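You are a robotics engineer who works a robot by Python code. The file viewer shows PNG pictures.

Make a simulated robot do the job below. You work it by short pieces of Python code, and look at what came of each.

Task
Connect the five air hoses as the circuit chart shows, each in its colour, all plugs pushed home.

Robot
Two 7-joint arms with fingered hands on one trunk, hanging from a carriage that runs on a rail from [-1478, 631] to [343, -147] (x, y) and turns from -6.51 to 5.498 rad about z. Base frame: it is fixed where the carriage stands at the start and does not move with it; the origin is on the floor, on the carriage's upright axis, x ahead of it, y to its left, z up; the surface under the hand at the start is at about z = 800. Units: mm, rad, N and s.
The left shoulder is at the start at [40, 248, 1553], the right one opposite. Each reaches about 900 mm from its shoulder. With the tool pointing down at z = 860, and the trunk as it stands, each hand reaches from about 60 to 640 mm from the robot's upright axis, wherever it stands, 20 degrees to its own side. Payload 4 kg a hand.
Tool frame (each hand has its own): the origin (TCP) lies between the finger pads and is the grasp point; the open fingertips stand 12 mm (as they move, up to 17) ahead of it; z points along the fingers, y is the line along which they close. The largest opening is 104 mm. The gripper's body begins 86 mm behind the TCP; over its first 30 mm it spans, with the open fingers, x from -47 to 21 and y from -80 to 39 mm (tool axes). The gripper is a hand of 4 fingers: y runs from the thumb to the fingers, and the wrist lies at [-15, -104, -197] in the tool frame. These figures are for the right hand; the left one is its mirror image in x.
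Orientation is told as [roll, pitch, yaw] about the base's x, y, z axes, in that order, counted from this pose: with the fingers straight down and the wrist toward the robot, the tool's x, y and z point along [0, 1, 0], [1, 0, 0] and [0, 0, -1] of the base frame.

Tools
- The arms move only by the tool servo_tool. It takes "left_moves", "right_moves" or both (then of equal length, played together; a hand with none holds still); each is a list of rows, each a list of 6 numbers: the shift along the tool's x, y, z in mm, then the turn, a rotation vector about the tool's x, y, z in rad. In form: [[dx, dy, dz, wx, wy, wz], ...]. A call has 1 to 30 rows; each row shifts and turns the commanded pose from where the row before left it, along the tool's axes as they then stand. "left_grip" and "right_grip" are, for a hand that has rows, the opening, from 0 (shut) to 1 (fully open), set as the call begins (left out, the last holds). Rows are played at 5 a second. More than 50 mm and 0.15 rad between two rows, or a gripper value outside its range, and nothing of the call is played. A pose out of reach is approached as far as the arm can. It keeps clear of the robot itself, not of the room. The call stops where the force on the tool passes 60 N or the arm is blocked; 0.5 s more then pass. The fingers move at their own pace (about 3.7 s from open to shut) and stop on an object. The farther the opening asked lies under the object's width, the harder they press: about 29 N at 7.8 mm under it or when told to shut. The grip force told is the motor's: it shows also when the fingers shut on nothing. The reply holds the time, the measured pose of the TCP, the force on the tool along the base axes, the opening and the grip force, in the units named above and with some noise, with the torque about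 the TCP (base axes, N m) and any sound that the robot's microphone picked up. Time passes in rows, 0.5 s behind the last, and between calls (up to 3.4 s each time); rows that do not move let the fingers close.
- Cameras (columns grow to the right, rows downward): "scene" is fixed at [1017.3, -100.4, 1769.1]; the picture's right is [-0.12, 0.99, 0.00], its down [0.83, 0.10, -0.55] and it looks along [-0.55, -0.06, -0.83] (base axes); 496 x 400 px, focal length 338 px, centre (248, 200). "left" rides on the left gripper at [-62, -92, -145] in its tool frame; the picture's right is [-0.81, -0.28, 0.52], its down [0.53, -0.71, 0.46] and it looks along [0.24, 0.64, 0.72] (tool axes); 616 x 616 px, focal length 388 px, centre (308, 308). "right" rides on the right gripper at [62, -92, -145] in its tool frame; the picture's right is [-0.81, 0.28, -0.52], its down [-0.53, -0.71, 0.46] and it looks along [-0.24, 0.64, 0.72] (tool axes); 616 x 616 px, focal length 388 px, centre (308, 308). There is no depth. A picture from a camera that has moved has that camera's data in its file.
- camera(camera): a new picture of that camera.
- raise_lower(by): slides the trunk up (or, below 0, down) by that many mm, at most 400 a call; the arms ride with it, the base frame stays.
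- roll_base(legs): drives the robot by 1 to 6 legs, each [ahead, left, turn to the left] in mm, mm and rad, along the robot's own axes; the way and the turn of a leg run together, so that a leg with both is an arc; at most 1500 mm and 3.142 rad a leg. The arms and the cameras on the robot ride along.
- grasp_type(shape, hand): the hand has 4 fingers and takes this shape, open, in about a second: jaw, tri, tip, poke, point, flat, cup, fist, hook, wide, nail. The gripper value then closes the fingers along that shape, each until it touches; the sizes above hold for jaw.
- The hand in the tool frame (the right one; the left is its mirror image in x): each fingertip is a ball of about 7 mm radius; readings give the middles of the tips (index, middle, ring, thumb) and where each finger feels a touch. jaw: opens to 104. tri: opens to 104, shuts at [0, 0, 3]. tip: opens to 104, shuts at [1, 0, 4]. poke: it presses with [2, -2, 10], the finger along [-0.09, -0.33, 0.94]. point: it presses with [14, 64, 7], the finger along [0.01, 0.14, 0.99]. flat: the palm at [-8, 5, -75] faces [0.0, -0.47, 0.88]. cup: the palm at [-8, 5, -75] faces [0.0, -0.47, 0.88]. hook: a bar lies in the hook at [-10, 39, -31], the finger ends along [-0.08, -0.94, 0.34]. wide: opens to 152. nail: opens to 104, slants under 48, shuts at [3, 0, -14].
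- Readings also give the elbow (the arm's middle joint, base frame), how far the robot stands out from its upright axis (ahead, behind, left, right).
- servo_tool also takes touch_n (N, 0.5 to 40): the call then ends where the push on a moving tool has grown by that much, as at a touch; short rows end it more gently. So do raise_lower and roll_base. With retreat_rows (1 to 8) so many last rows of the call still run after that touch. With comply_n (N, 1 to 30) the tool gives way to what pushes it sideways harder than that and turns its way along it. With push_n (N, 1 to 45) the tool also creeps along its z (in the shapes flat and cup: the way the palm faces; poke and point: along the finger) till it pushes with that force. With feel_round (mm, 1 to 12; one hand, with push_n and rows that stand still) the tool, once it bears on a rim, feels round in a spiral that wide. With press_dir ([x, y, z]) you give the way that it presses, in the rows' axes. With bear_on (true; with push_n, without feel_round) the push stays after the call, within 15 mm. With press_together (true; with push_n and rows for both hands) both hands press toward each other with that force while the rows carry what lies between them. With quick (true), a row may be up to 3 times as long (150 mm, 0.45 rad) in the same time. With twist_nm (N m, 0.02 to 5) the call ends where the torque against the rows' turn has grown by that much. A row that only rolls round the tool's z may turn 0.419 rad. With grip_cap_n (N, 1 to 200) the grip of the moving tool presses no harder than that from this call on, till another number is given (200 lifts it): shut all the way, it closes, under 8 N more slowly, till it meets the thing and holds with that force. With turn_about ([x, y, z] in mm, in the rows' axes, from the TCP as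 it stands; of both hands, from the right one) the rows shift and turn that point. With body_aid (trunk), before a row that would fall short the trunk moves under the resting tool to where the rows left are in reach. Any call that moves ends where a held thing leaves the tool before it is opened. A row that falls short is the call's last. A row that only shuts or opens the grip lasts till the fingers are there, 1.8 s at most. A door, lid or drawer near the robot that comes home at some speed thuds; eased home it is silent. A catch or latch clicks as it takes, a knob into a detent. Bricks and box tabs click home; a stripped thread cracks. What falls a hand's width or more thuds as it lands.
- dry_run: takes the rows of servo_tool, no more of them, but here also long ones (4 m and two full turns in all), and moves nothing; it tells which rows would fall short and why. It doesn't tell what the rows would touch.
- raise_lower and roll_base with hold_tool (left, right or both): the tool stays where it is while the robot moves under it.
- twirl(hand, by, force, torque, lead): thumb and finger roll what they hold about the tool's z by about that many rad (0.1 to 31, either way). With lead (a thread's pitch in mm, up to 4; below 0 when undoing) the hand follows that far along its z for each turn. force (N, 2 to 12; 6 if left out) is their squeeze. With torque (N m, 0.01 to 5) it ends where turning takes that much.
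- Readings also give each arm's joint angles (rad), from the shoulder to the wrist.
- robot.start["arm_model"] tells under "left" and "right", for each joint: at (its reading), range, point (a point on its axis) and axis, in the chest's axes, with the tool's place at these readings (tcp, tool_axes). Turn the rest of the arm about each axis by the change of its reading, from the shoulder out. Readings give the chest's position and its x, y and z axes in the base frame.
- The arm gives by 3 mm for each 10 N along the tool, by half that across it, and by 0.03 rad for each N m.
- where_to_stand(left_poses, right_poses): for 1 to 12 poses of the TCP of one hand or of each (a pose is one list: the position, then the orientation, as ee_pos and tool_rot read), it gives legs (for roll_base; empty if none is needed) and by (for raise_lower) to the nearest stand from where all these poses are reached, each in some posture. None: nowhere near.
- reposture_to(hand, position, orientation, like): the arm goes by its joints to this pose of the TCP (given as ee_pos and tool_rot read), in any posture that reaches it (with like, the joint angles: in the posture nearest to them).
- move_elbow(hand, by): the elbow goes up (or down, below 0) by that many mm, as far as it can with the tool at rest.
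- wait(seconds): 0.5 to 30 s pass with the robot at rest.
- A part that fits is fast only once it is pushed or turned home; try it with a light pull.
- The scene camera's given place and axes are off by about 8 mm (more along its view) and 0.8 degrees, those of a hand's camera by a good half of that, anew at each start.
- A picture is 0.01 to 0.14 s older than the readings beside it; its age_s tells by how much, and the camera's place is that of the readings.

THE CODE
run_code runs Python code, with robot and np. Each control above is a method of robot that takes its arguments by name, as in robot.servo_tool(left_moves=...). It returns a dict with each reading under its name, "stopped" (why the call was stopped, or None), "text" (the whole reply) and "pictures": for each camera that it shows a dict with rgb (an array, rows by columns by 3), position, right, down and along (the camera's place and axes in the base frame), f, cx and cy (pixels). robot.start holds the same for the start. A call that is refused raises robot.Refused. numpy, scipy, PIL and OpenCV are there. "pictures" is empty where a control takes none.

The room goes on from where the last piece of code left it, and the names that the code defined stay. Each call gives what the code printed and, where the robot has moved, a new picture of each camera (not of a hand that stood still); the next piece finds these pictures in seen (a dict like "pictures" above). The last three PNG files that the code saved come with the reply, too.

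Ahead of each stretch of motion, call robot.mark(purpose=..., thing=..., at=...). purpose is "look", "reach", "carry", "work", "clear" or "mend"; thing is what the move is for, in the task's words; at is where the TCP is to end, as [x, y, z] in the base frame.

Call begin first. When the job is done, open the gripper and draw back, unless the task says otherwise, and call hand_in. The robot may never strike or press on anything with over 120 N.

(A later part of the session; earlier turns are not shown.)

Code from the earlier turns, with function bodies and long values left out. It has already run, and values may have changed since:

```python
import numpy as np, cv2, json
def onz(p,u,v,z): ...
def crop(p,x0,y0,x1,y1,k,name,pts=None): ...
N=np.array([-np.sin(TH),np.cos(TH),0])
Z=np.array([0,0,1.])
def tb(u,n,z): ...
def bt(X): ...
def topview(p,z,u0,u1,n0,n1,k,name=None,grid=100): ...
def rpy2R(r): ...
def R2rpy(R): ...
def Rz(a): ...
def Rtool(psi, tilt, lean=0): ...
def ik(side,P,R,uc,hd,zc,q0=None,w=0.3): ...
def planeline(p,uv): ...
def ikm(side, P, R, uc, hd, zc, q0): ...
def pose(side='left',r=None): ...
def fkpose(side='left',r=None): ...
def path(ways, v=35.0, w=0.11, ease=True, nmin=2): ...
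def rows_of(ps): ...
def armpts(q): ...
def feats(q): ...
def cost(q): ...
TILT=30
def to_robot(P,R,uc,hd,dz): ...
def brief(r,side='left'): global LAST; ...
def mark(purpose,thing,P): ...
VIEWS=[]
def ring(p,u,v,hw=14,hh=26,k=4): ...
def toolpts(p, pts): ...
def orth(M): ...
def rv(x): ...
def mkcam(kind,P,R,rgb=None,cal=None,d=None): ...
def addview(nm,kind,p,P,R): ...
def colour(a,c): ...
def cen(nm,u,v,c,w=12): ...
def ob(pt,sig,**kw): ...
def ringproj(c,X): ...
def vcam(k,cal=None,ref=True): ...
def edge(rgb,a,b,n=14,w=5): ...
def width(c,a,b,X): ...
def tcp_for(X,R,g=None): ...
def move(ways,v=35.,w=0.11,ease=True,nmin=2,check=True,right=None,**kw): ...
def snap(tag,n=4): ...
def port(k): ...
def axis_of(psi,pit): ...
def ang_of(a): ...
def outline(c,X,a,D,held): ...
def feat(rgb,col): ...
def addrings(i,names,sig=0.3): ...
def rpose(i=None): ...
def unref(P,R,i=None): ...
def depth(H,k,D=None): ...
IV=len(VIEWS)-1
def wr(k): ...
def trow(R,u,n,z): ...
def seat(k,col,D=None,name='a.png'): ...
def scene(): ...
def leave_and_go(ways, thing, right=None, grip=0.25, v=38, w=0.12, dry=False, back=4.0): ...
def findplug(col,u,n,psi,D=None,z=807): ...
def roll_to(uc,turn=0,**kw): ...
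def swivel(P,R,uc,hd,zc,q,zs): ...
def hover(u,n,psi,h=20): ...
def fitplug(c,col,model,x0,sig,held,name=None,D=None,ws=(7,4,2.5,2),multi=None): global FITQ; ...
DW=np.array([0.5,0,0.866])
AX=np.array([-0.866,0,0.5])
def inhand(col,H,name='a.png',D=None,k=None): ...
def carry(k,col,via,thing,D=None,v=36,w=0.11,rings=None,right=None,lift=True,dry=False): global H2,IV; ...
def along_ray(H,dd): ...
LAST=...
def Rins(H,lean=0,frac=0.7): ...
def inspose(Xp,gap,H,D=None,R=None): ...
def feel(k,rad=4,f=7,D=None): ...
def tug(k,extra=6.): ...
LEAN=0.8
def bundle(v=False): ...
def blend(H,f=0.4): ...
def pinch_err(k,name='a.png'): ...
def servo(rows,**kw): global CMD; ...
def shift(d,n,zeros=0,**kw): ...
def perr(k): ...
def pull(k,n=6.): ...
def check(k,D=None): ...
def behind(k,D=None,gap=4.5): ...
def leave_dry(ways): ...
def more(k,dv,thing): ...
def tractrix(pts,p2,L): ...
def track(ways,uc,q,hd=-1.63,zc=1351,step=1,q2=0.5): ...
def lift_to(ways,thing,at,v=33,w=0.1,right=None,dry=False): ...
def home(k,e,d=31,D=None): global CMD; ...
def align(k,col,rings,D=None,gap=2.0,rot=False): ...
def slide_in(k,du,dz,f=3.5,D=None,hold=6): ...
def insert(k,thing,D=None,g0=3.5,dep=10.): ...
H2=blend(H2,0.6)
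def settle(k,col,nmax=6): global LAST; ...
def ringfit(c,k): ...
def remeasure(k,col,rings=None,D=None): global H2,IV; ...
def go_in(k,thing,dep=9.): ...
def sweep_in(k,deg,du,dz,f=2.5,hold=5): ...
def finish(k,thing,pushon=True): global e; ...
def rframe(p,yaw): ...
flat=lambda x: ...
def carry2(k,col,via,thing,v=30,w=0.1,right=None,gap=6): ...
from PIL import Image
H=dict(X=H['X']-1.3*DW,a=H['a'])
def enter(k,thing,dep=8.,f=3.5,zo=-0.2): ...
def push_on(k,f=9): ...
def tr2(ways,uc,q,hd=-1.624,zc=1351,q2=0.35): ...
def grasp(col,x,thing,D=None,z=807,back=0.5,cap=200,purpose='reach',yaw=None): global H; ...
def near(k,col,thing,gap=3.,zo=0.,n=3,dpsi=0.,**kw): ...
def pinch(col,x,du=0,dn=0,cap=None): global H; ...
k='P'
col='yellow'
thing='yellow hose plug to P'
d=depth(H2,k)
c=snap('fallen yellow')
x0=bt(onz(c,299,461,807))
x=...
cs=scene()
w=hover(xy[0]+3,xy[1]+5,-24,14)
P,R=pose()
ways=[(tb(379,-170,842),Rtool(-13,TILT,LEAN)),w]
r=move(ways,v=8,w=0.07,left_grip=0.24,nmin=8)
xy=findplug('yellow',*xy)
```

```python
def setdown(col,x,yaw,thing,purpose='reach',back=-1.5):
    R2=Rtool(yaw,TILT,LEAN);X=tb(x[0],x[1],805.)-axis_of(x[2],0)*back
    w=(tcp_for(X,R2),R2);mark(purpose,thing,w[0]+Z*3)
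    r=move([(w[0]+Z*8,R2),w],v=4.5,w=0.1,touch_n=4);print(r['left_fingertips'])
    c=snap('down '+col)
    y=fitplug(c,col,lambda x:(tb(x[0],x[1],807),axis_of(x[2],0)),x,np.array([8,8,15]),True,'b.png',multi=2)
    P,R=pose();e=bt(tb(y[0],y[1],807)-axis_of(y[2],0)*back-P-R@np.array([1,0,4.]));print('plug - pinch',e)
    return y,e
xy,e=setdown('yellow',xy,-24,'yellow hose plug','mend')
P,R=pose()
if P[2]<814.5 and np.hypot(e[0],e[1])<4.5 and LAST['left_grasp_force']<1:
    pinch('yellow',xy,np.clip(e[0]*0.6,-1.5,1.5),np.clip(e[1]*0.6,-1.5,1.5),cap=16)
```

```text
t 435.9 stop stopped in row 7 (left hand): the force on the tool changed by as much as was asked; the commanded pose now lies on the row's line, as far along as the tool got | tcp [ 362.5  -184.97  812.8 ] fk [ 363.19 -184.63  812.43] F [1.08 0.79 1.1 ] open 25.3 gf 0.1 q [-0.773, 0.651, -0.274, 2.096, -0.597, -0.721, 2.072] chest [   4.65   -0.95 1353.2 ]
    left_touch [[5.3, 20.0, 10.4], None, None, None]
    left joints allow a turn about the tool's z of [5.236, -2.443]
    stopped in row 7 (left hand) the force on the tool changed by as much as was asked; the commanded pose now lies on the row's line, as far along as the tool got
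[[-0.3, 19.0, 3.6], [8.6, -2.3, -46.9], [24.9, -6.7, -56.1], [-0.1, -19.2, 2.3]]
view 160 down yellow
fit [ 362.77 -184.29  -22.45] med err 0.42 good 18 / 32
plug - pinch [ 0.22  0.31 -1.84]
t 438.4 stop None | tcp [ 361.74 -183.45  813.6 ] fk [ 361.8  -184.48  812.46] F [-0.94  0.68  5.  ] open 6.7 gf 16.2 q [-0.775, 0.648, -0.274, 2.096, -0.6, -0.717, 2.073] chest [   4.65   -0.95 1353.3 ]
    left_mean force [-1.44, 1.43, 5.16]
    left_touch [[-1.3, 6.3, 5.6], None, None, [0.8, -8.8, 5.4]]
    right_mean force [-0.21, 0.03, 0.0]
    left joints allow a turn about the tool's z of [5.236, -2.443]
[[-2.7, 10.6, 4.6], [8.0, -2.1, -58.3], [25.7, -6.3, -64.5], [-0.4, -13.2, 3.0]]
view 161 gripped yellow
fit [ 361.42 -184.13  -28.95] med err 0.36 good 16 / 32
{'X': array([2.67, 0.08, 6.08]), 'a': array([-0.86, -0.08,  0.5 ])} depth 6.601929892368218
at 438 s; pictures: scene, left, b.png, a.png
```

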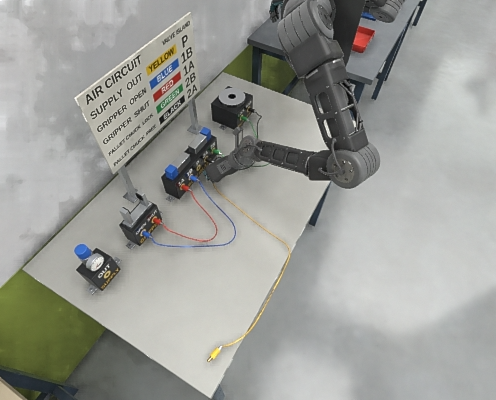

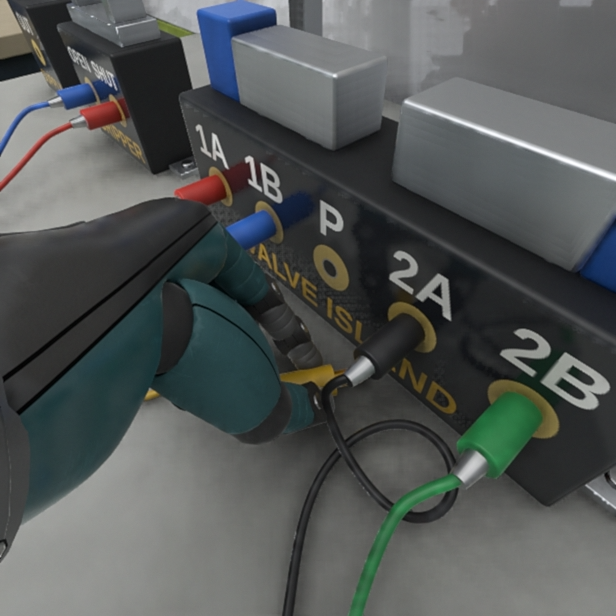

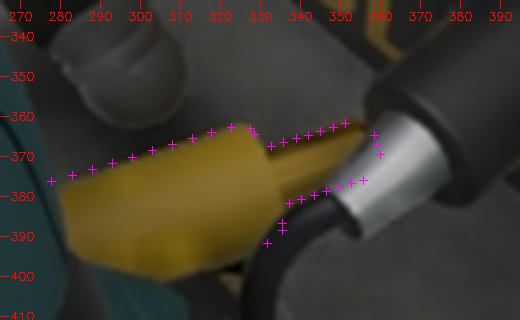

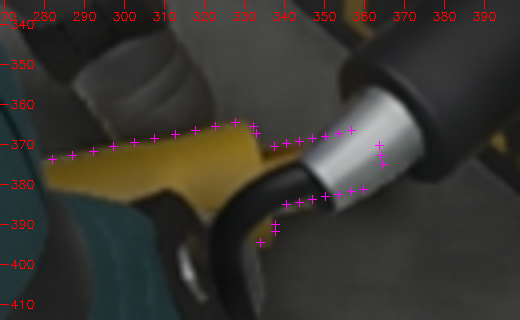

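```python
H=dict(X=H['X']-0.8*DW,a=H['a'])
P,R=pose(); Pi,Ri=inspose(port(k)-Z*3.5,11,dict(X=H['X']+0.3*DW-np.array([0,0.8,0]),a=np.array([-.875,0.0,.484])))
r=lift_to([(P+tb(10,6,22),Rtool(-18,TILT,LEAN)),(Pi+N*5-Z*3,Ri),(Pi,Ri)],thing,Pi,v=12,w=0.07)
print(r['left_fingertips'])
if not r['stopped']:
    settle(k,col); remeasure(k,col)
```

```text
12 rows every row is in reach

t 441.3 stop None | tcp [ 385.58 -179.68  845.  ] fk [ 385.17 -180.59  846.34] F [ 0.25 -1.09  0.8 ] open 6.0 gf 7.2 q [-0.764, 0.419, -0.239, 2.196, -0.682, -1.075, 2.129] chest [   4.65   -0.95 1353.6 ]
    left_touch [[1.0, 5.6, 5.3], None, None, [4.2, -7.6, 4.6]]
    left joints allow a turn about the tool's z of [2.443, -1.396]
[ 306.36  263.64 1116.7 ]
[[-1.0, 10.7, 4.5], [7.5, -2.5, -59.2], [24.6, -4.4, -65.5], [3.6, -13.4, 3.3]]
view 162 w
441.8 [-19.1   -7.92  19.38] 7.0 [5.1, -12.4, 3.6]
view 163 w
442.3 [-16.94  -6.67  18.5 ] 7.4 [5.1, -12.4, 3.6]
view 164 w
442.8 [-16.98  -6.59  18.57] 7.3 [5.1, -12.4, 3.6]
view 165 pre P
ring offset [-1.  0.] pose fix [-0.14 -0.46 -0.02]
fit [ -4.39   0.39  -2.99 -12.09  -0.12] med err 0.18 good 29 / 32
plug psi,pitch [-12.   -3.9] tip [ 379.12 -203.98  837.03]
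port [ 383.21 -219.64  843.87] tip-port [-4.09 15.65 -6.84]
{'X': array([ 6.26, -0.65,  3.53]), 'a': array([-0.82, -0.21,  0.53])}
at 443 s; pictures: scene, left, a.png
```

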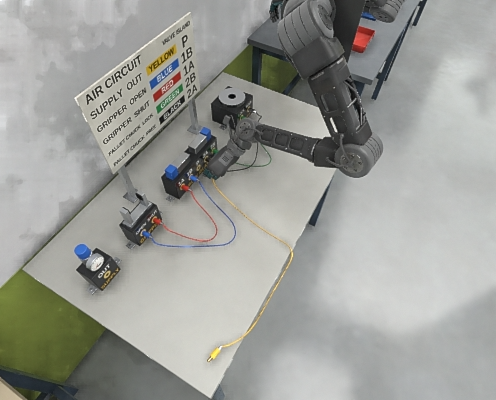

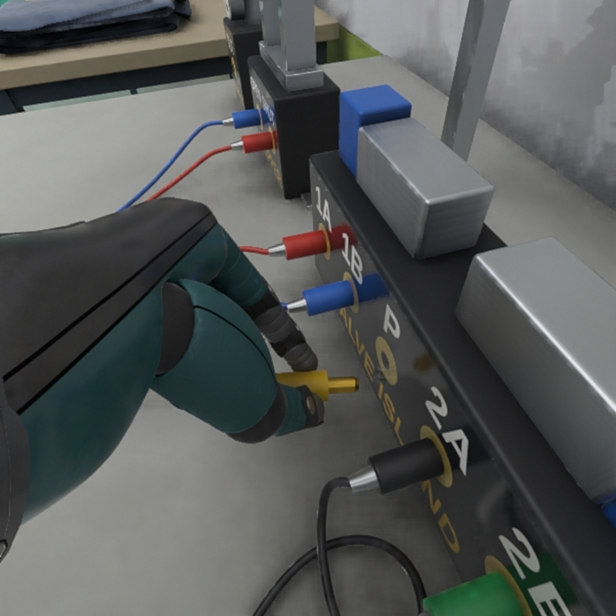

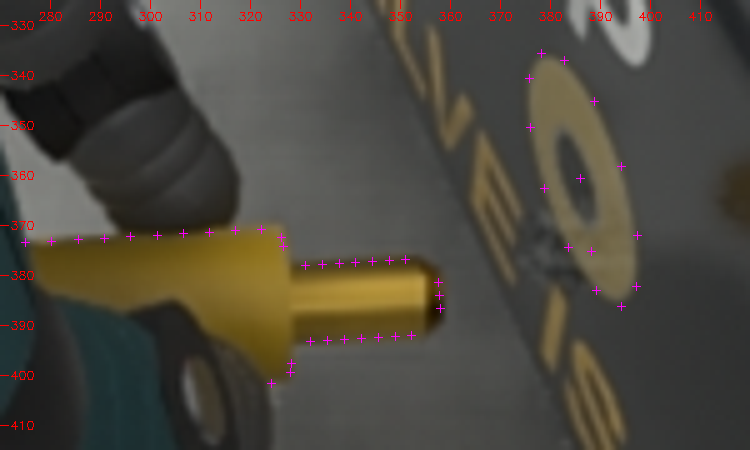

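```python
H=dict(X=H2['X'].copy(),a=H2['a'].copy())
near(k,col,thing,gap=4,zo=0.0,n=5,dpsi=9.5)
```

```text
before [-4.09 15.65 -6.84]
t 444.3 stop None | tcp [ 384.78 -190.79  852.8 ] fk [ 384.71 -191.72  853.06] F [ 1.13 -0.61 -0.7 ] open 6.5 gf 7.6 q [-0.696, 0.291, -0.257, 2.183, -0.742, -1.206, 2.145] chest [   4.61   -0.86 1353.6 ]
    left_touch [[0.2, 5.3, 5.0], None, None, [2.6, -8.0, 4.4]]
    left joints allow a turn about the tool's z of [2.618, -1.047]
[[-1.0, 10.7, 4.5], [7.5, -2.5, -59.2], [24.6, -4.4, -65.5], [4.1, -13.1, 2.4]]
view 166 pre P
ring offset [-0.25 -0.75] pose fix [-0.28 -0.08 -0.25]
fit [  0.39  -0.25  -1.67 -11.44   0.31] med err 0.2 good 29 / 32
plug psi,pitch [-1.8 -2.5] tip [ 382.41 -215.9   845.42]
port [ 383.21 -219.64  843.87] tip-port [-0.81  3.74  1.55]
{'X': array([ 5.8 , -0.67,  3.51]), 'a': array([-0.83, -0.2 ,  0.52])}
now [-0.81  3.74  1.55]
at 444 s; pictures: scene, left, a.png
```

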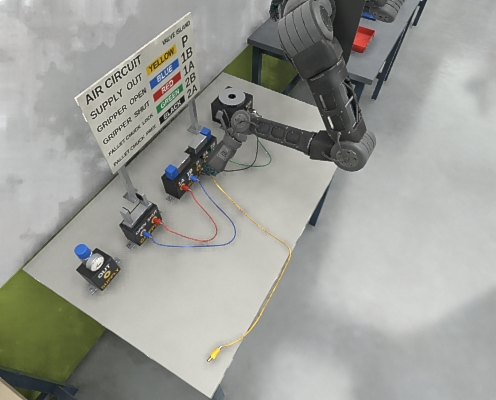

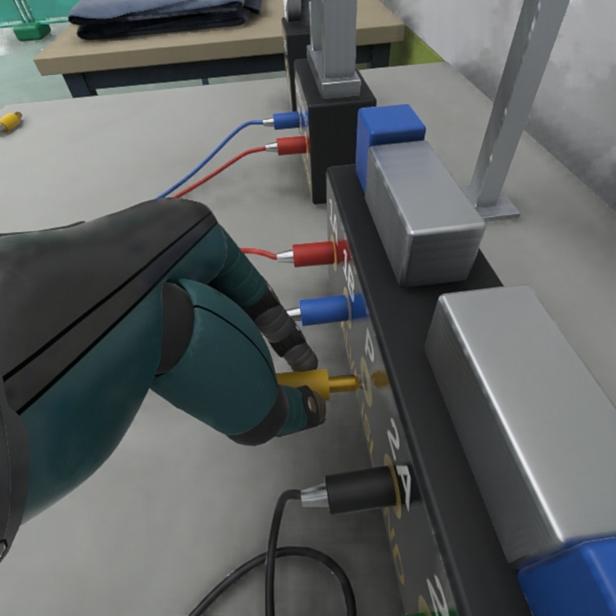

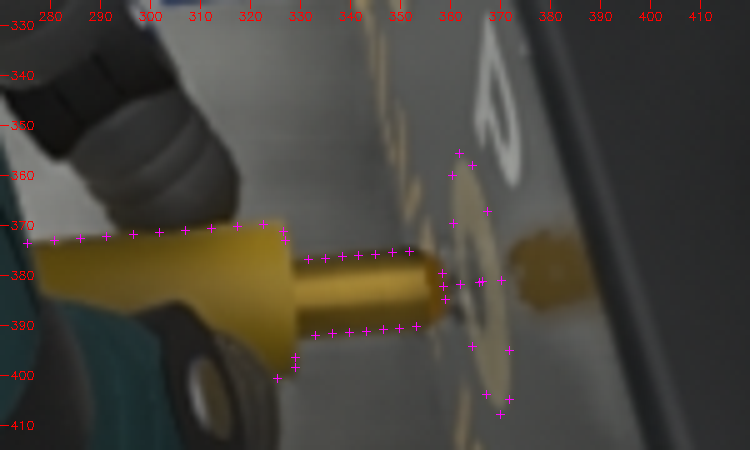

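```python
P,R=pose();mark('work',thing,P+tb(0,-11,-1))
r=servo([trow(R,0,-1.1,-0.4)]+[trow(R,0,-1.8,0)]*6,touch_n=3.5);d=depth(H2,k);print('depth',d,r['left_fingertips'])
c=snap('in '+k);crop(c,280,330,410,410,5,'c.png')
```

```text
t 446.5 stop stopped in row 7 (left hand): the force on the tool changed by as much as was asked; the commanded pose now lies on the row's line, as far along as the tool got | tcp [ 384.41 -199.86  852.6 ] fk [ 385.14 -200.94  853.09] F [ 1.25 -0.12 -0.4 ] open 7.0 gf 12.9 q [-0.668, 0.278, -0.262, 2.169, -0.742, -1.213, 2.129] chest [   4.78   -1.   1353.6 ]
    left_touch [[0.9, 7.5, 5.7], None, None, [4.4, -6.9, 3.7]]
    left joints allow a turn about the tool's z of [2.618, -1.047]
    stopped in row 7 (left hand) the force on the tool changed by as much as was asked; the commanded pose now lies on the row's line, as far along as the tool got
depth [-1.21 -5.34  1.39] [[-1.3, 9.4, 3.9], [7.5, -2.5, -59.2], [24.6, -4.4, -65.5], [5.0, -11.9, 2.3]]
view 167 in P
at 446 s; pictures: scene, left, c.png
```

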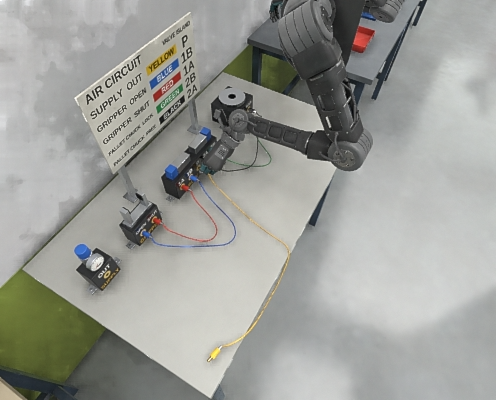

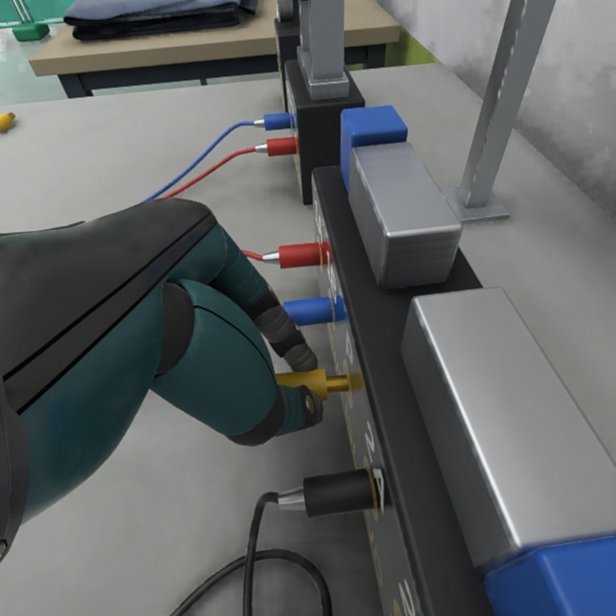

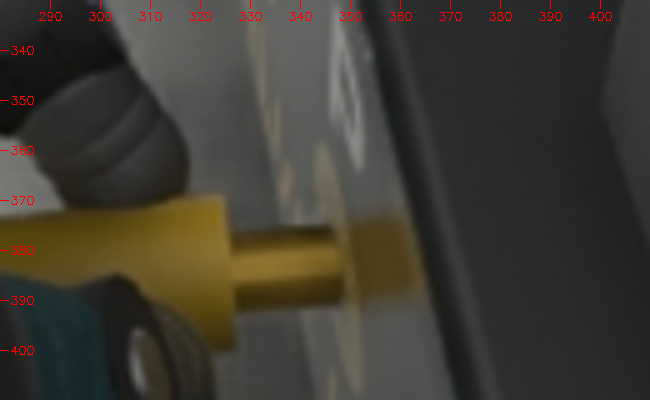

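```python
def push_on(k,f=7,cap=18):
    d=depth(H2,k);P,R=pose();mark('work',thing,P+tb(0,-(10.5+d[1]),0))
    r=shift(tb(-0.6*d[0],-(11+d[1])-5.5,-0.7*max(0,d[2])-0.3),5,touch_n=f,grip_cap_n=cap);d=depth(H2,k);print('depth',d,r['left_fingertips'])
    c=snap('stop '+k);crop(c,280,330,410,410,5,'c.png');return d
d=push_on(k)
```

```text
t 448.0 stop stopped in row 5 (left hand): the force on the tool changed by as much as was asked; the commanded pose now lies on the row's line, as far along as the tool got | tcp [ 385.15 -201.07  850.7 ] fk [ 385.82 -202.18  852.14] F [0.06 3.94 1.2 ] open 5.0 gf 18.3 q [-0.66, 0.272, -0.26, 2.164, -0.738, -1.215, 2.121] chest [   4.77   -0.47 1353.5 ]
    left_touch [[0.7, 5.9, 5.1], None, None, [5.2, -7.0, 4.2]]
    left joints allow a turn about the tool's z of [2.618, -1.047]
    stopped in row 5 (left hand) the force on the tool changed by as much as was asked; the commanded pose now lies on the row's line, as far along as the tool got
depth [-0.44 -6.54 -0.54] [[-1.0, 8.9, 3.9], [7.5, -2.5, -59.2], [24.6, -4.4, -65.5], [5.5, -11.9, 2.9]]
view 168 stop P
at 448 s; pictures: scene, c.png
```

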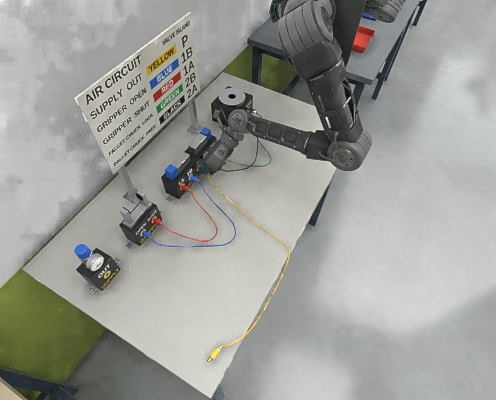

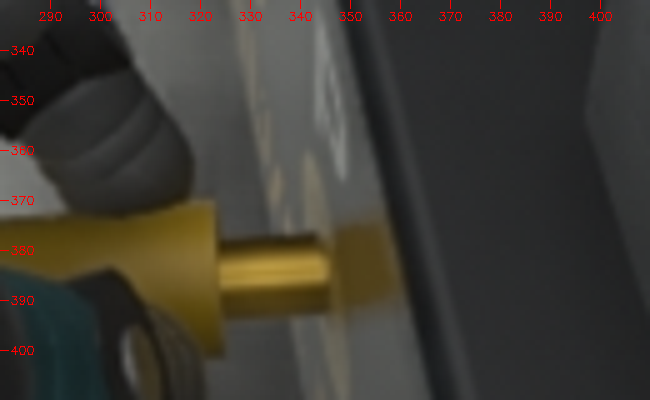

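```python
H2old=dict(H2);IVold=IV
remeasure(k,col)
c=vcam(len(VIEWS)-1)
# fit with the nose bound to the hole
def mod(x):
    a=axis_of(x[1],x[2]);return port(k)+tb(x[3],0,x[4])-a*(28.27-x[0]),a
y=fitplug(c,col,mod,[4,0,0,0,0],np.array([3,8,8,0.3,0.3]),True,'b.png')
print(y); wr(k)
Image.fromarray(c['rgb']).save('full.png')
```

```text
view 169 pre P
ring offset [-0.25  2.  ] pose fix [ 0.69 -0.24  0.62]
fit [ -0.44   0.27   8.92 -17.52  -0.06] med err 0.21 good 28 / 32
plug psi,pitch [-7.9  8.1] tip [ 380.53 -225.03  848.89]
port [ 383.21 -219.64  843.87] tip-port [-2.68 -5.39  5.03]
{'X': array([ 6.78, -0.79,  3.55]), 'a': array([-0.89, -0.3 ,  0.34])}
fit [  6.14 -11.24  12.6    0.31   0.32] med err 0.23 good 27 / 32
[  6.14 -11.24  12.6    0.31   0.32]
F [0.06 3.94 1.2 ] M at hole (Nmm) [11.  2. 26.] tips [-1.0, 8.9, 3.9] [5.5, -11.9, 2.9]
at 448 s; pictures: a.png, b.png, full.png
```

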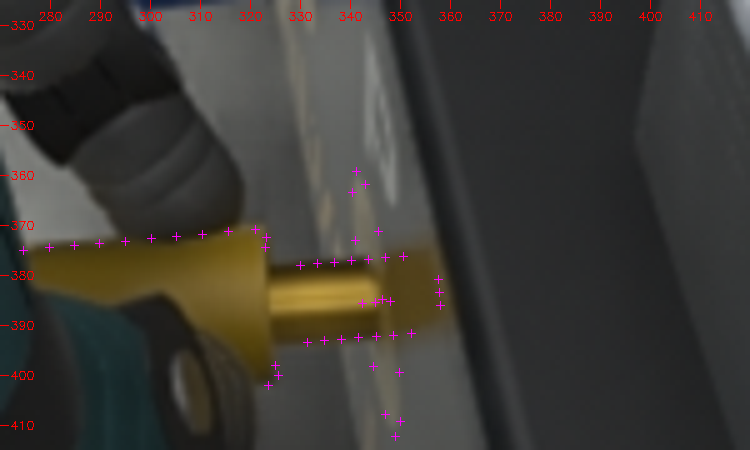

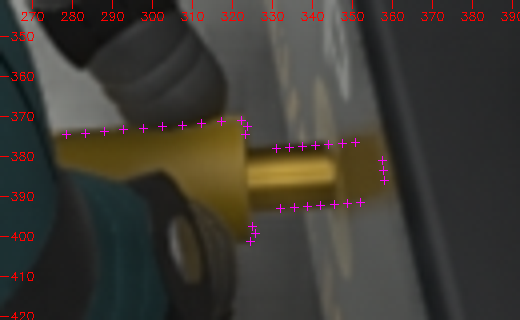

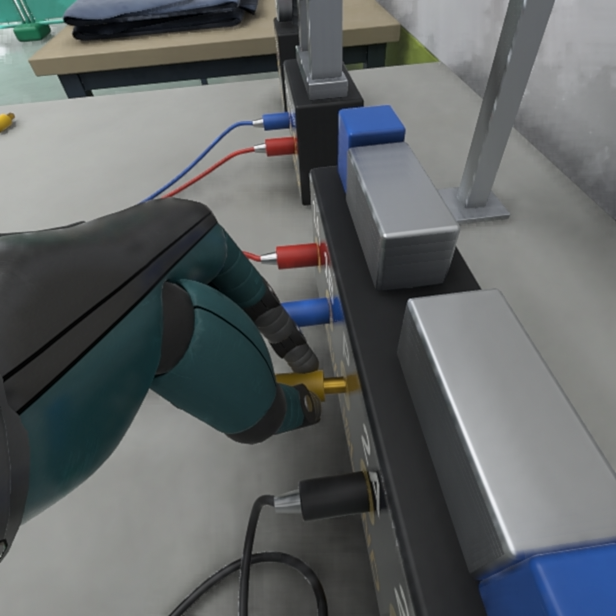

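```python
H2=dict(X=H2['X'],a=H2old['a'])
print(depth(H2,k))
P,R=pose();mark('work',thing,P+tb(-1.3,-5,0))
C=port(k)-N*3;Q=Rz(np.radians(4));P2=C+Q@(P-C)
rows=rows_of(path([(P,R),(P2,Q@R)],ease=False,nmin=4))+[[0.]*6]*4
r=robot.servo_tool(left_moves=rows,push_n=7,press_dir=[float(v) for v in R.T@(Rz(np.radians(-3))@(-N))]);brief(r);d=depth(H2,k);print('depth',d);wr(k)
c=snap('stop '+k);crop(c,280,330,410,410,5,'c.png')
```

```text
[ 0.27 -5.89 -0.18]
t 449.8 stop None | tcp [ 384.07 -203.38  851.6 ] fk [ 384.4  -203.69  851.88] F [1.16 5.17 2.  ] open 5.0 gf 18.5 q [-0.635, 0.222, -0.269, 2.147, -0.775, -1.267, 2.135] chest [   4.86   -0.43 1353.6 ]
    left_mean force [2.54, 4.93, 1.96]
    left_touch [[-0.6, 7.2, 5.4], None, None, [4.7, -7.1, 3.7]]
    right_mean force [-0.13, 0.04, -0.1]
    left joints allow a turn about the tool's z of [2.793, -0.873]
depth [ 0.85 -8.25  0.54]
F [0.4  5.53 1.96] M at hole (Nmm) [-34. -23.  26.] tips [-0.6, 9.1, 3.8] [6.0, -10.9, 2.1]
view 170 stop P
at 450 s; pictures: scene, left, c.png
```

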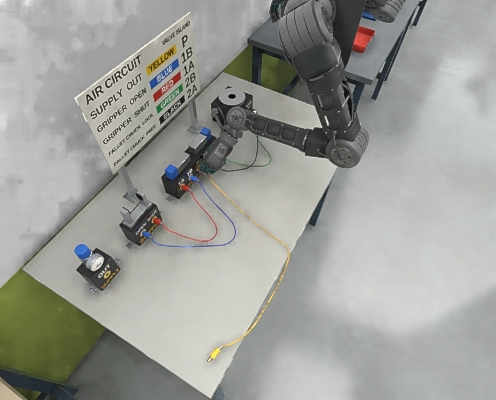

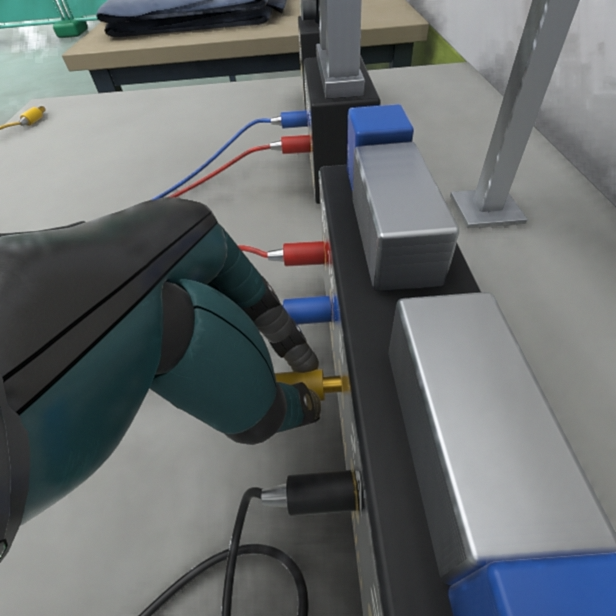

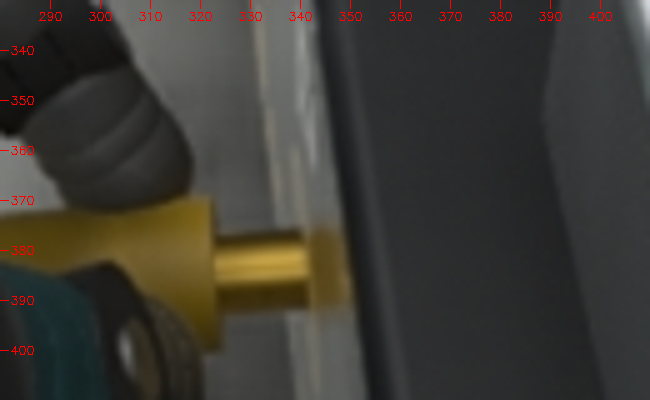

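```python
P,R=pose();mark('work',thing,P+tb(0,-5,0))
r=robot.servo_tool(left_moves=[trow(R,0,-1.2,0.3)]*2+[trow(R,0,-1.0,0)]*2+[[0.]*6]*4,push_n=9.5,press_dir=[float(v) for v in R.T@(-N)]);brief(r);d=depth(H2,k);print('depth',d);wr(k)
c=snap('stop '+k);crop(c,280,330,410,410,5,'c.png')
```

```text
t 451.6 stop None | tcp [ 382.2  -205.37  851.9 ] fk [ 384.11 -205.44  851.45] F [-0.24 10.23  3.3 ] open 4.5 gf 17.9 q [-0.623, 0.215, -0.271, 2.143, -0.773, -1.274, 2.124] chest [   5.21    1.03 1353.  ]
    left_mean force [3.53, 9.32, 3.08]
    left_touch [[1.2, 6.8, 5.2], None, None, [4.3, -6.2, 4.1]]
    right_mean force [-0.05, -0.36, 0.1]
    left joints allow a turn about the tool's z of [2.793, -0.873]
depth [ -1.09 -10.19   0.69]
F [-0.41  9.96  3.08] M at hole (Nmm) [59. -9. 28.] tips [-0.6, 9.1, 3.8] [6.0, -10.9, 2.1]
view 171 stop P
at 452 s; pictures: scene, c.png
```

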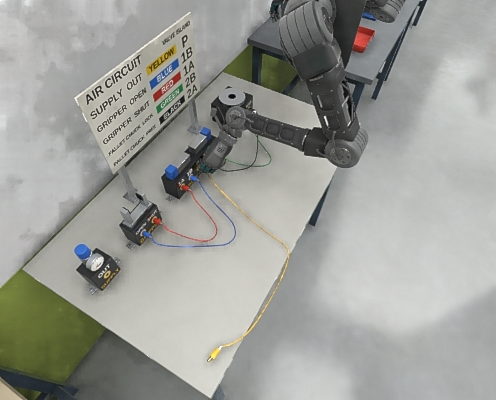

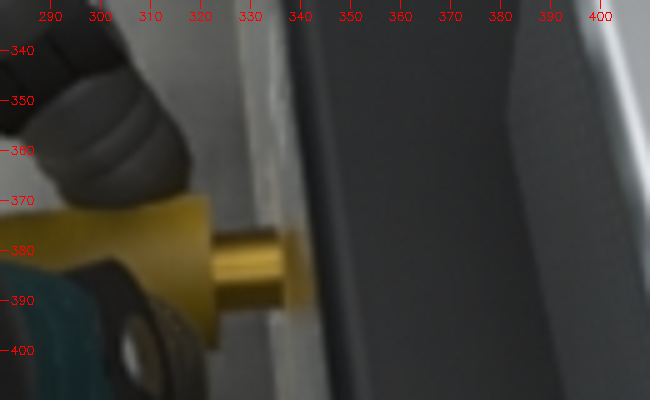

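```python
P,R=pose();mark('work',thing,P+tb(0,-2.5,0.5))
r=robot.servo_tool(left_moves=[trow(R,0,-0.7,0.45)]*3+[[0.]*6]*3,push_n=10,press_dir=[float(v) for v in R.T@(-N)]);brief(r);d=depth(H2,k);print('depth',d);wr(k)
c=snap('stop '+k);crop(c,280,330,410,410,5,'c.png')
```

```text
t 453.0 stop None | tcp [ 383.1  -205.96  853.1 ] fk [ 383.86 -206.33  852.67] F [-0.4   9.07  1.4 ] open 4.5 gf 17.7 q [-0.62, 0.213, -0.272, 2.145, -0.773, -1.279, 2.119] chest [   5.21    1.03 1353.  ]
    left_mean force [3.81, 8.57, 1.32]
    left_touch [[0.3, 7.3, 5.1], None, None, [3.8, -6.9, 3.7]]
    right_mean force [-0.35, 0.16, 0.06]
    left joints allow a turn about the tool's z of [2.793, -0.873]
depth [ -0.17 -10.78   1.87]
F [0.14 9.38 1.32] M at hole (Nmm) [10. 11.  6.] tips [-0.6, 9.1, 3.8] [6.0, -10.9, 2.1]
view 172 stop P
at 453 s; pictures: scene, c.png
```

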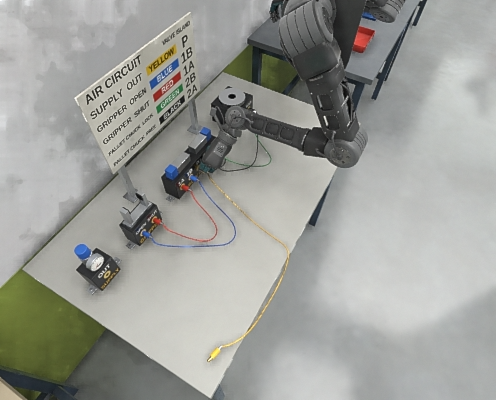

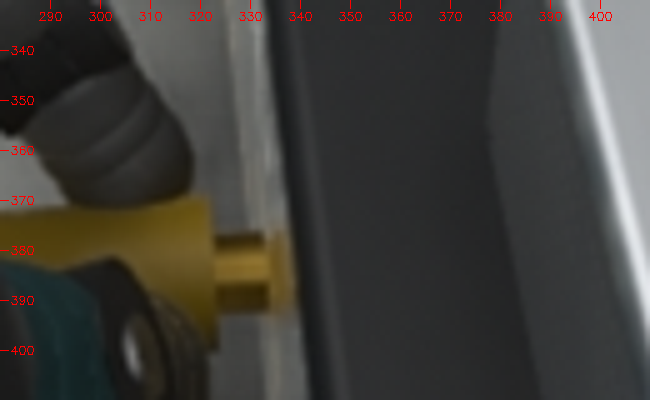

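```python
IV=166
mark('work',thing,port(k)+tb(0,34,3))
e=behind(k,gap=5.2)
```

```text
t 457.6 stop None | tcp [ 384.97 -181.57  845.4 ] fk [ 384.25 -181.4   845.06] F [-0.84  0.18 -0.9 ] open 21.4 gf 0.1 q [-0.782, 0.386, -0.22, 2.189, -0.709, -1.023, 2.136] chest [   4.48   -0.81 1352.7 ]
    left joints allow a turn about the tool's z of [2.618, -1.396]
view 173 behind P
pinch - port [ 1.18 36.2  -1.72]
at 458 s; pictures: scene, left, a.png
```

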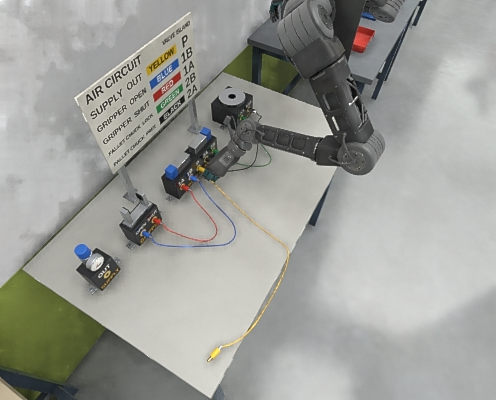

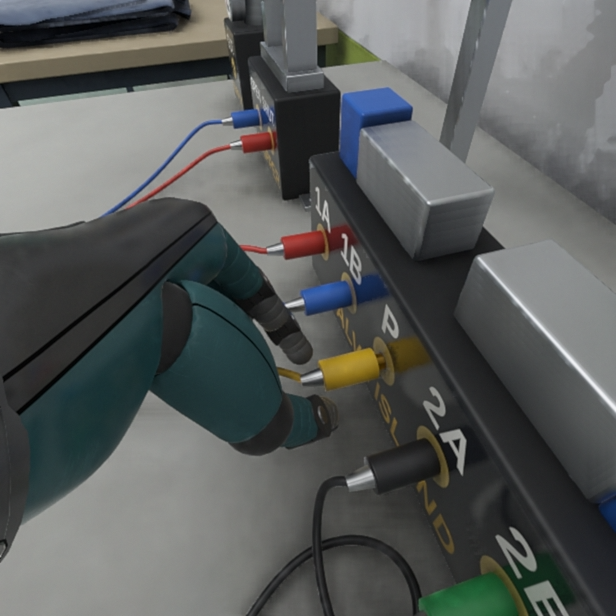

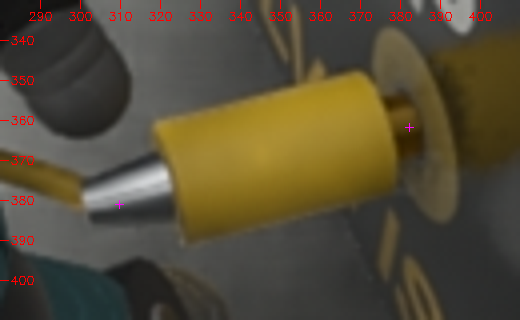

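```python
r=home(k,e)
if 'snap' in str(r.get('heard')):
    mark('work',thing,port(k)+tb(0,19,3));check(k)
```

```text
t 461.0 stop None | tcp [ 385.3  -190.24  836.6 ] fk [ 384.68 -188.34  837.3 ] F [ 5.55 29.77 -5.7 ] open 0.0 gf 28.9 q [-0.709, 0.368, -0.246, 2.15, -0.688, -1.07, 2.098] chest [   4.6     5.01 1353.  ]
    left_mean force [16.86, 24.42, -6.13]
    left_touch [[-5.4, 0.9, -2.5], None, None, [1.2, 0.9, -8.5]]
    right_mean force [-0.31, -0.21, 0.32]
    left joints allow a turn about the tool's z of [2.618, -1.222]
    heard snap
F [ 5.91 29.08 -6.13] M at hole (Nmm) [-129.  -31. -133.] tips [-2.7, -1.8, 1.6] [6.8, 4.8, -2.7]
view 174 home P
t 463.4 stop None | tcp [ 382.44 -199.07  846.6 ] fk [ 383.18 -198.11  845.33] F [ 0.55 -0.53 -0.3 ] open 21.4 gf 0.1 q [-0.721, 0.375, -0.246, 2.169, -0.696, -1.056, 2.11] chest [   5.55   -0.02 1353.  ]
    left joints allow a turn about the tool's z of [2.618, -1.222]
pinch - port [-1.34 18.7  -0.52]
t 465.9 stop None | tcp [ 383.53 -200.35  845.3 ] fk [ 383.81 -200.99  846.94] F [-1.49 -6.94  0.3 ] open 7.0 gf 28.6 q [-0.723, 0.375, -0.241, 2.168, -0.695, -1.047, 2.112] chest [   5.08   -1.96 1354.4 ]
    left_mean force [-3.27, -6.93, 0.22]
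    left_touch [[-1.8, 7.2, 3.0], None, None, [-1.2, -7.8, 1.2]]
    right_mean force [-0.01, 0.18, -0.04]
    left joints allow a turn about the tool's z of [2.618, -1.396]
F [-0.28 -7.66  0.22] M at hole (Nmm) [52. -7. 44.] tips [-1.0, 11.1, 3.8] [-0.8, -11.1, 1.6]
view 175 pull P
at 466 s; pictures: scene, left, b.png, a.png
```

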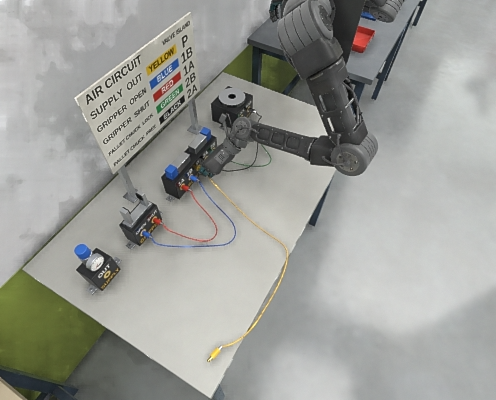

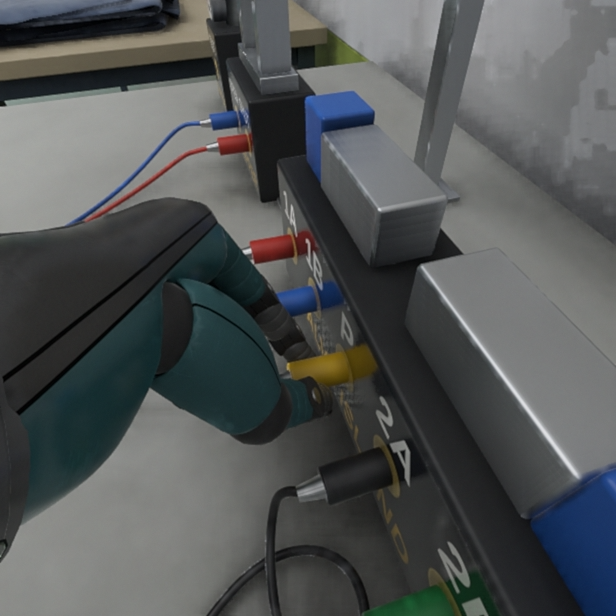

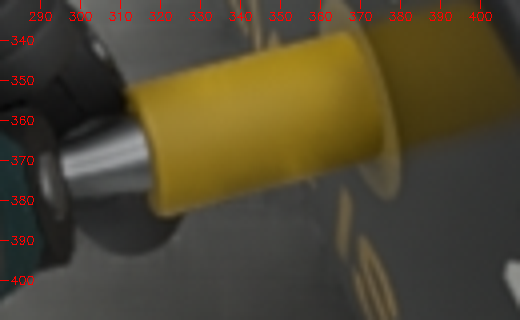

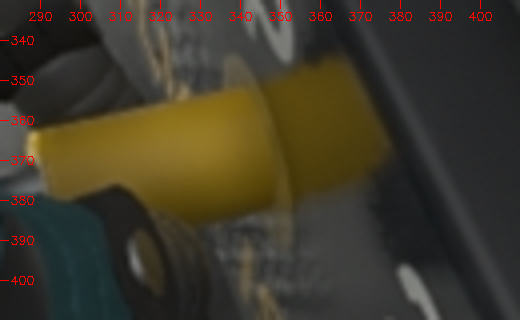

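```python
cs=scene();topview(cs,805,340,960,-300,240,2,'top.png',100)
xy=fitplug(cs,'yellow',lambda x:(tb(x[0],x[1],807),axis_of(x[2],0)),[860,154,80],np.array([8,8,10]),False,'a.png',ws=(3,2,1.5))
ways=[(tb(460,-120,895),Rtool(17,TILT,LEAN)),(tb(640,5,890),Rtool(48,TILT,LEAN)),(tb(xy[0]-25,xy[1]-10,858),Rtool(xy[2]-7,TILT,LEAN)),hover(xy[0],xy[1],xy[2]-5,22)]
q1=track([pose()]+ways,5,LAST['left_joint angles'],q2=0.35)
Pi,Ri=inspose(port('OUT')-Z*3.5,11,dict(X=np.array([3.,0,5.]),a=AX))
cw=[(tb(862,90,838),Rtool(62,TILT,LEAN)),(tb(852,-30,842),Rtool(30,TILT,LEAN)),(Pi+N*35-Z*2,Ri),(Pi,Ri)]
track([ways[-1]]+cw,5,q1,q2=0.35)
```

```text
fit [862.08 154.53  77.21] med err 0.13 good 42 / 45
max step 0.14  min margin 0.15  min|q6| 1.02 err 0.0 [-0.47  0.6   0.72  1.21 -0.04 -1.02  2.18]
max step 0.17  min margin 0.70  min|q6| 0.43 err 0.0 [-0.15  0.79  0.27  1.12  0.65 -0.5   1.02]
at 466 s; pictures: top.png, a.png
```

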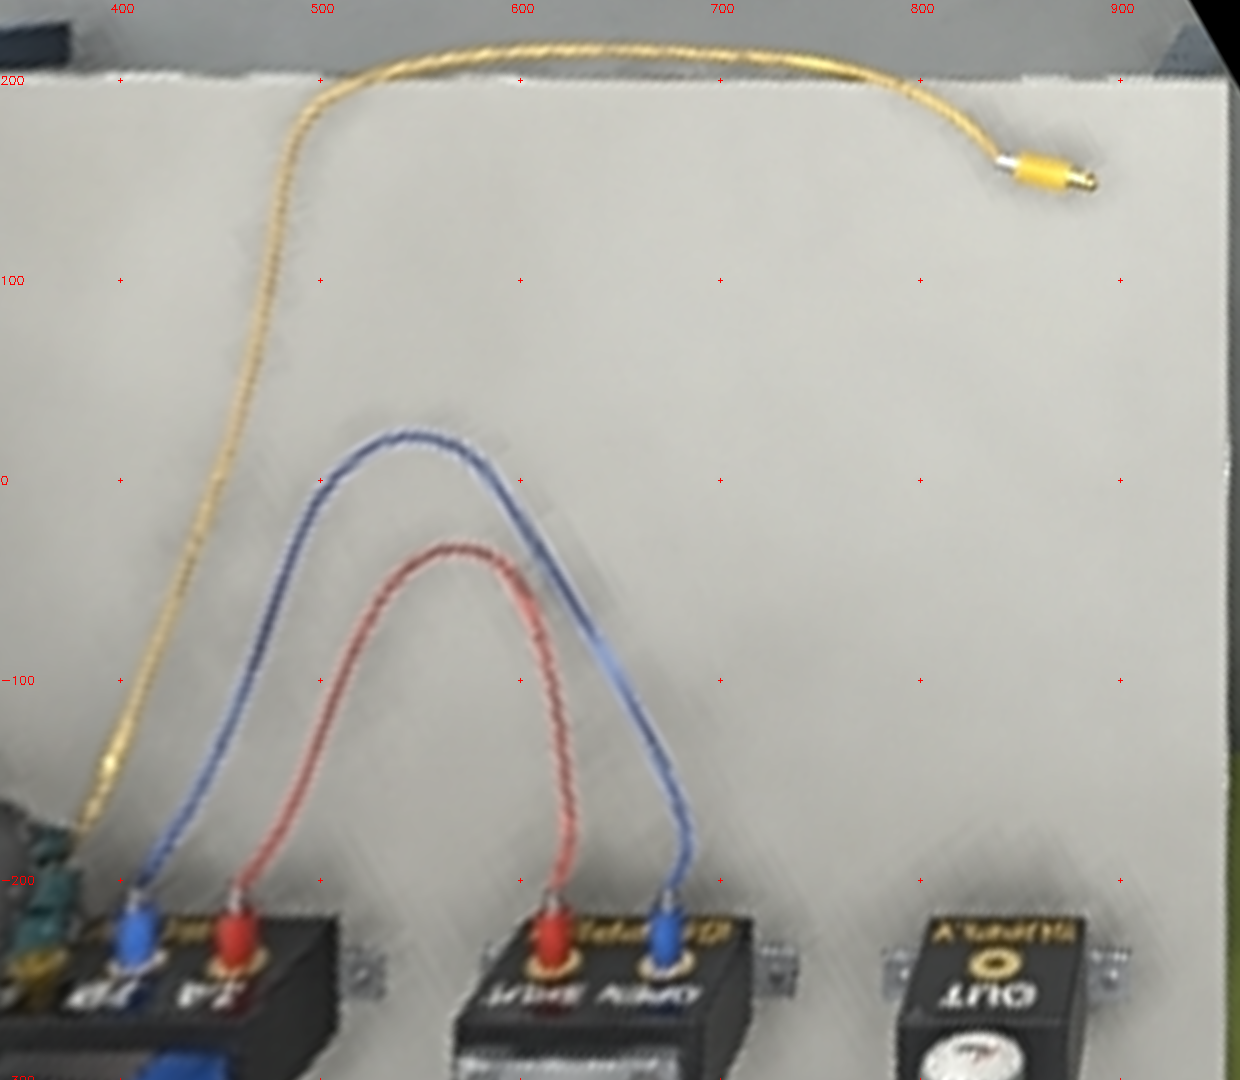

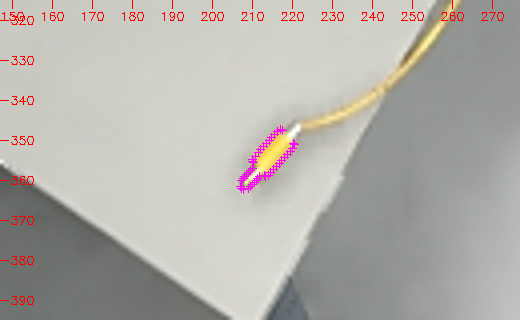

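```python
r=leave_and_go(ways,'yellow hose second plug',grip=0.25,v=40)
print(bt(r['left_elbow']),r['left_fingertips'])
xy=findplug('yellow',*xy)
```

```text
23 rows every row is in reach

t 471.0 stop None | tcp [862.23 155.5  835.8 ] fk [861.04 156.47 836.86] F [ 0.68 -0.58  0.5 ] open 28.6 gf 0.0 q [-0.51, 0.653, 0.656, 1.211, 0.0, -1.028, 2.253] chest [   3.35   -0.2  1353.1 ]
    left joints allow a turn about the tool's z of [1.222, -1.571]
[ 414.3   212.31 1127.6 ] [[0.2, 19.9, 4.5], [9.0, -3.7, -47.1], [25.0, -6.7, -56.3], [-0.3, -20.3, 2.5]]
view 176 over yellow
fit [859.26 155.39  77.08] med err 0.19 good 24 / 32
at 471 s; pictures: scene, left, a.png
```

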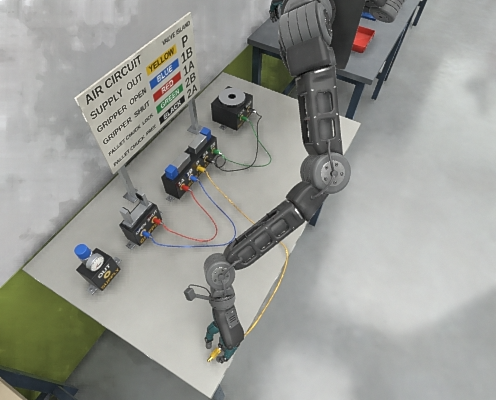

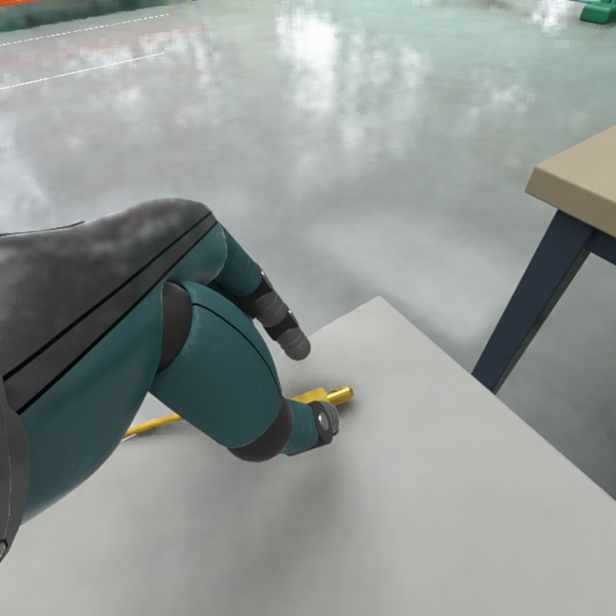

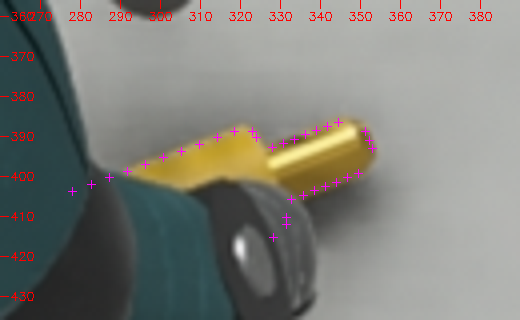

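```python
xy,e=setdown('yellow',xy,70,'yellow hose second plug','reach',back=-1.0)
P,R=pose()
if P[2]<814.5 and np.hypot(e[0],e[1])<4.5 and LAST['left_grasp_force']<1:
    pinch('yellow',xy,np.clip(e[0]*0.6,-1.5,1.5),np.clip(e[1]*0.6,-1.5,1.5),cap=17)
```

```text
t 473.5 stop stopped in row 9 (left hand): the force on the tool changed by as much as was asked; the commanded pose now lies on the row's line, as far along as the tool got | tcp [858.07 157.1  811.7 ] fk [856.24 157.44 811.91] F [-0.71  0.13  0.6 ] open 22.3 gf 10.3 q [-0.485, 0.637, 0.628, 1.147, -0.021, -0.946, 2.248] chest [   3.35   -0.2  1353.  ]
    left_touch [[-1.2, 7.3, 3.4], None, None, [-0.7, -7.3, 1.8]]
    left joints allow a turn about the tool's z of [1.047, -1.396]
    stopped in row 9 (left hand) the force on the tool changed by as much as was asked; the commanded pose now lies on the row's line, as far along as the tool got
[[-2.5, 11.9, 2.6], [9.0, -3.2, -50.6], [24.8, -7.1, -59.7], [0.4, -12.9, 0.4]]
view 177 down yellow
fit [860.63 157.01  70.62] med err 0.4 good 26 / 32
plug - pinch [ 2.46  0.01 -0.73]
at 474 s; pictures: scene, left, b.png
```

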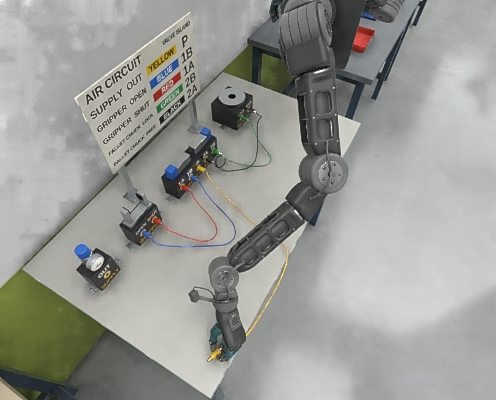

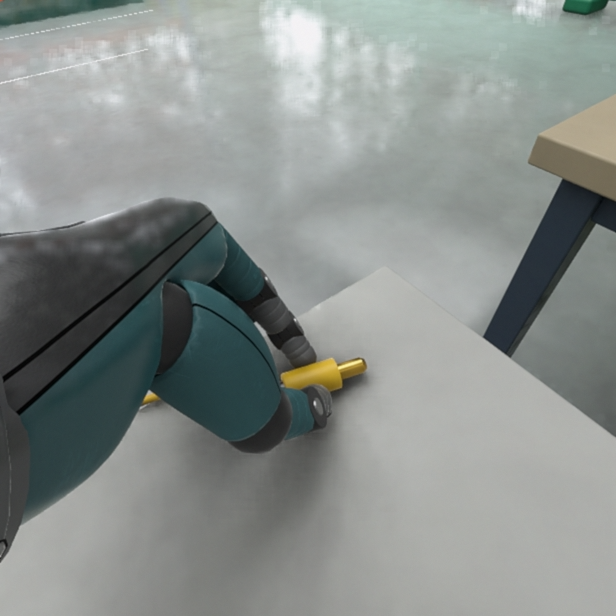

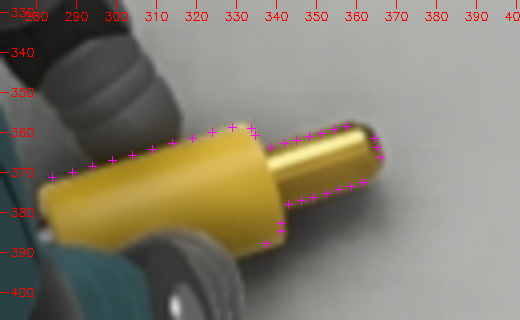

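```python
P,R=pose();mark('mend','yellow hose second plug',P+tb(2,0,1))
r=robot.servo_tool(left_moves=[[0.]*6,trow(R,1,0,0.6),trow(R,1,0,0.6),[0.]*6],left_grip=0.29);brief(r);print(r['left_fingertips'])
c=snap('down yellow')
xy=fitplug(c,'yellow',lambda x:(tb(x[0],x[1],807),axis_of(x[2],0)),xy,np.array([8,8,15]),True,'b.png',multi=2)
P,R=pose();e=bt(tb(xy[0],xy[1],807)+axis_of(xy[2],0)*1-P-R@np.array([1,0,4.]));print(e)
```

```text
t 475.3 stop None | tcp [860.53 157.17 813.7 ] fk [858.46 156.82 813.96] F [0.36 0.7  0.4 ] open 28.6 gf 0.0 q [-0.482, 0.641, 0.63, 1.145, -0.017, -0.948, 2.244] chest [   3.44   -0.16 1353.  ]
    left joints allow a turn about the tool's z of [1.047, -1.396]
[[0.8, 23.1, 3.8], [7.6, -3.8, -48.0], [23.9, -7.2, -56.4], [0.4, -23.3, 2.9]]
view 178 down yellow
fit [861.5  157.67  71.68] med err 0.3 good 29 / 32
[ 0.87  0.6  -2.73]
at 475 s; pictures: scene, left, b.png
```

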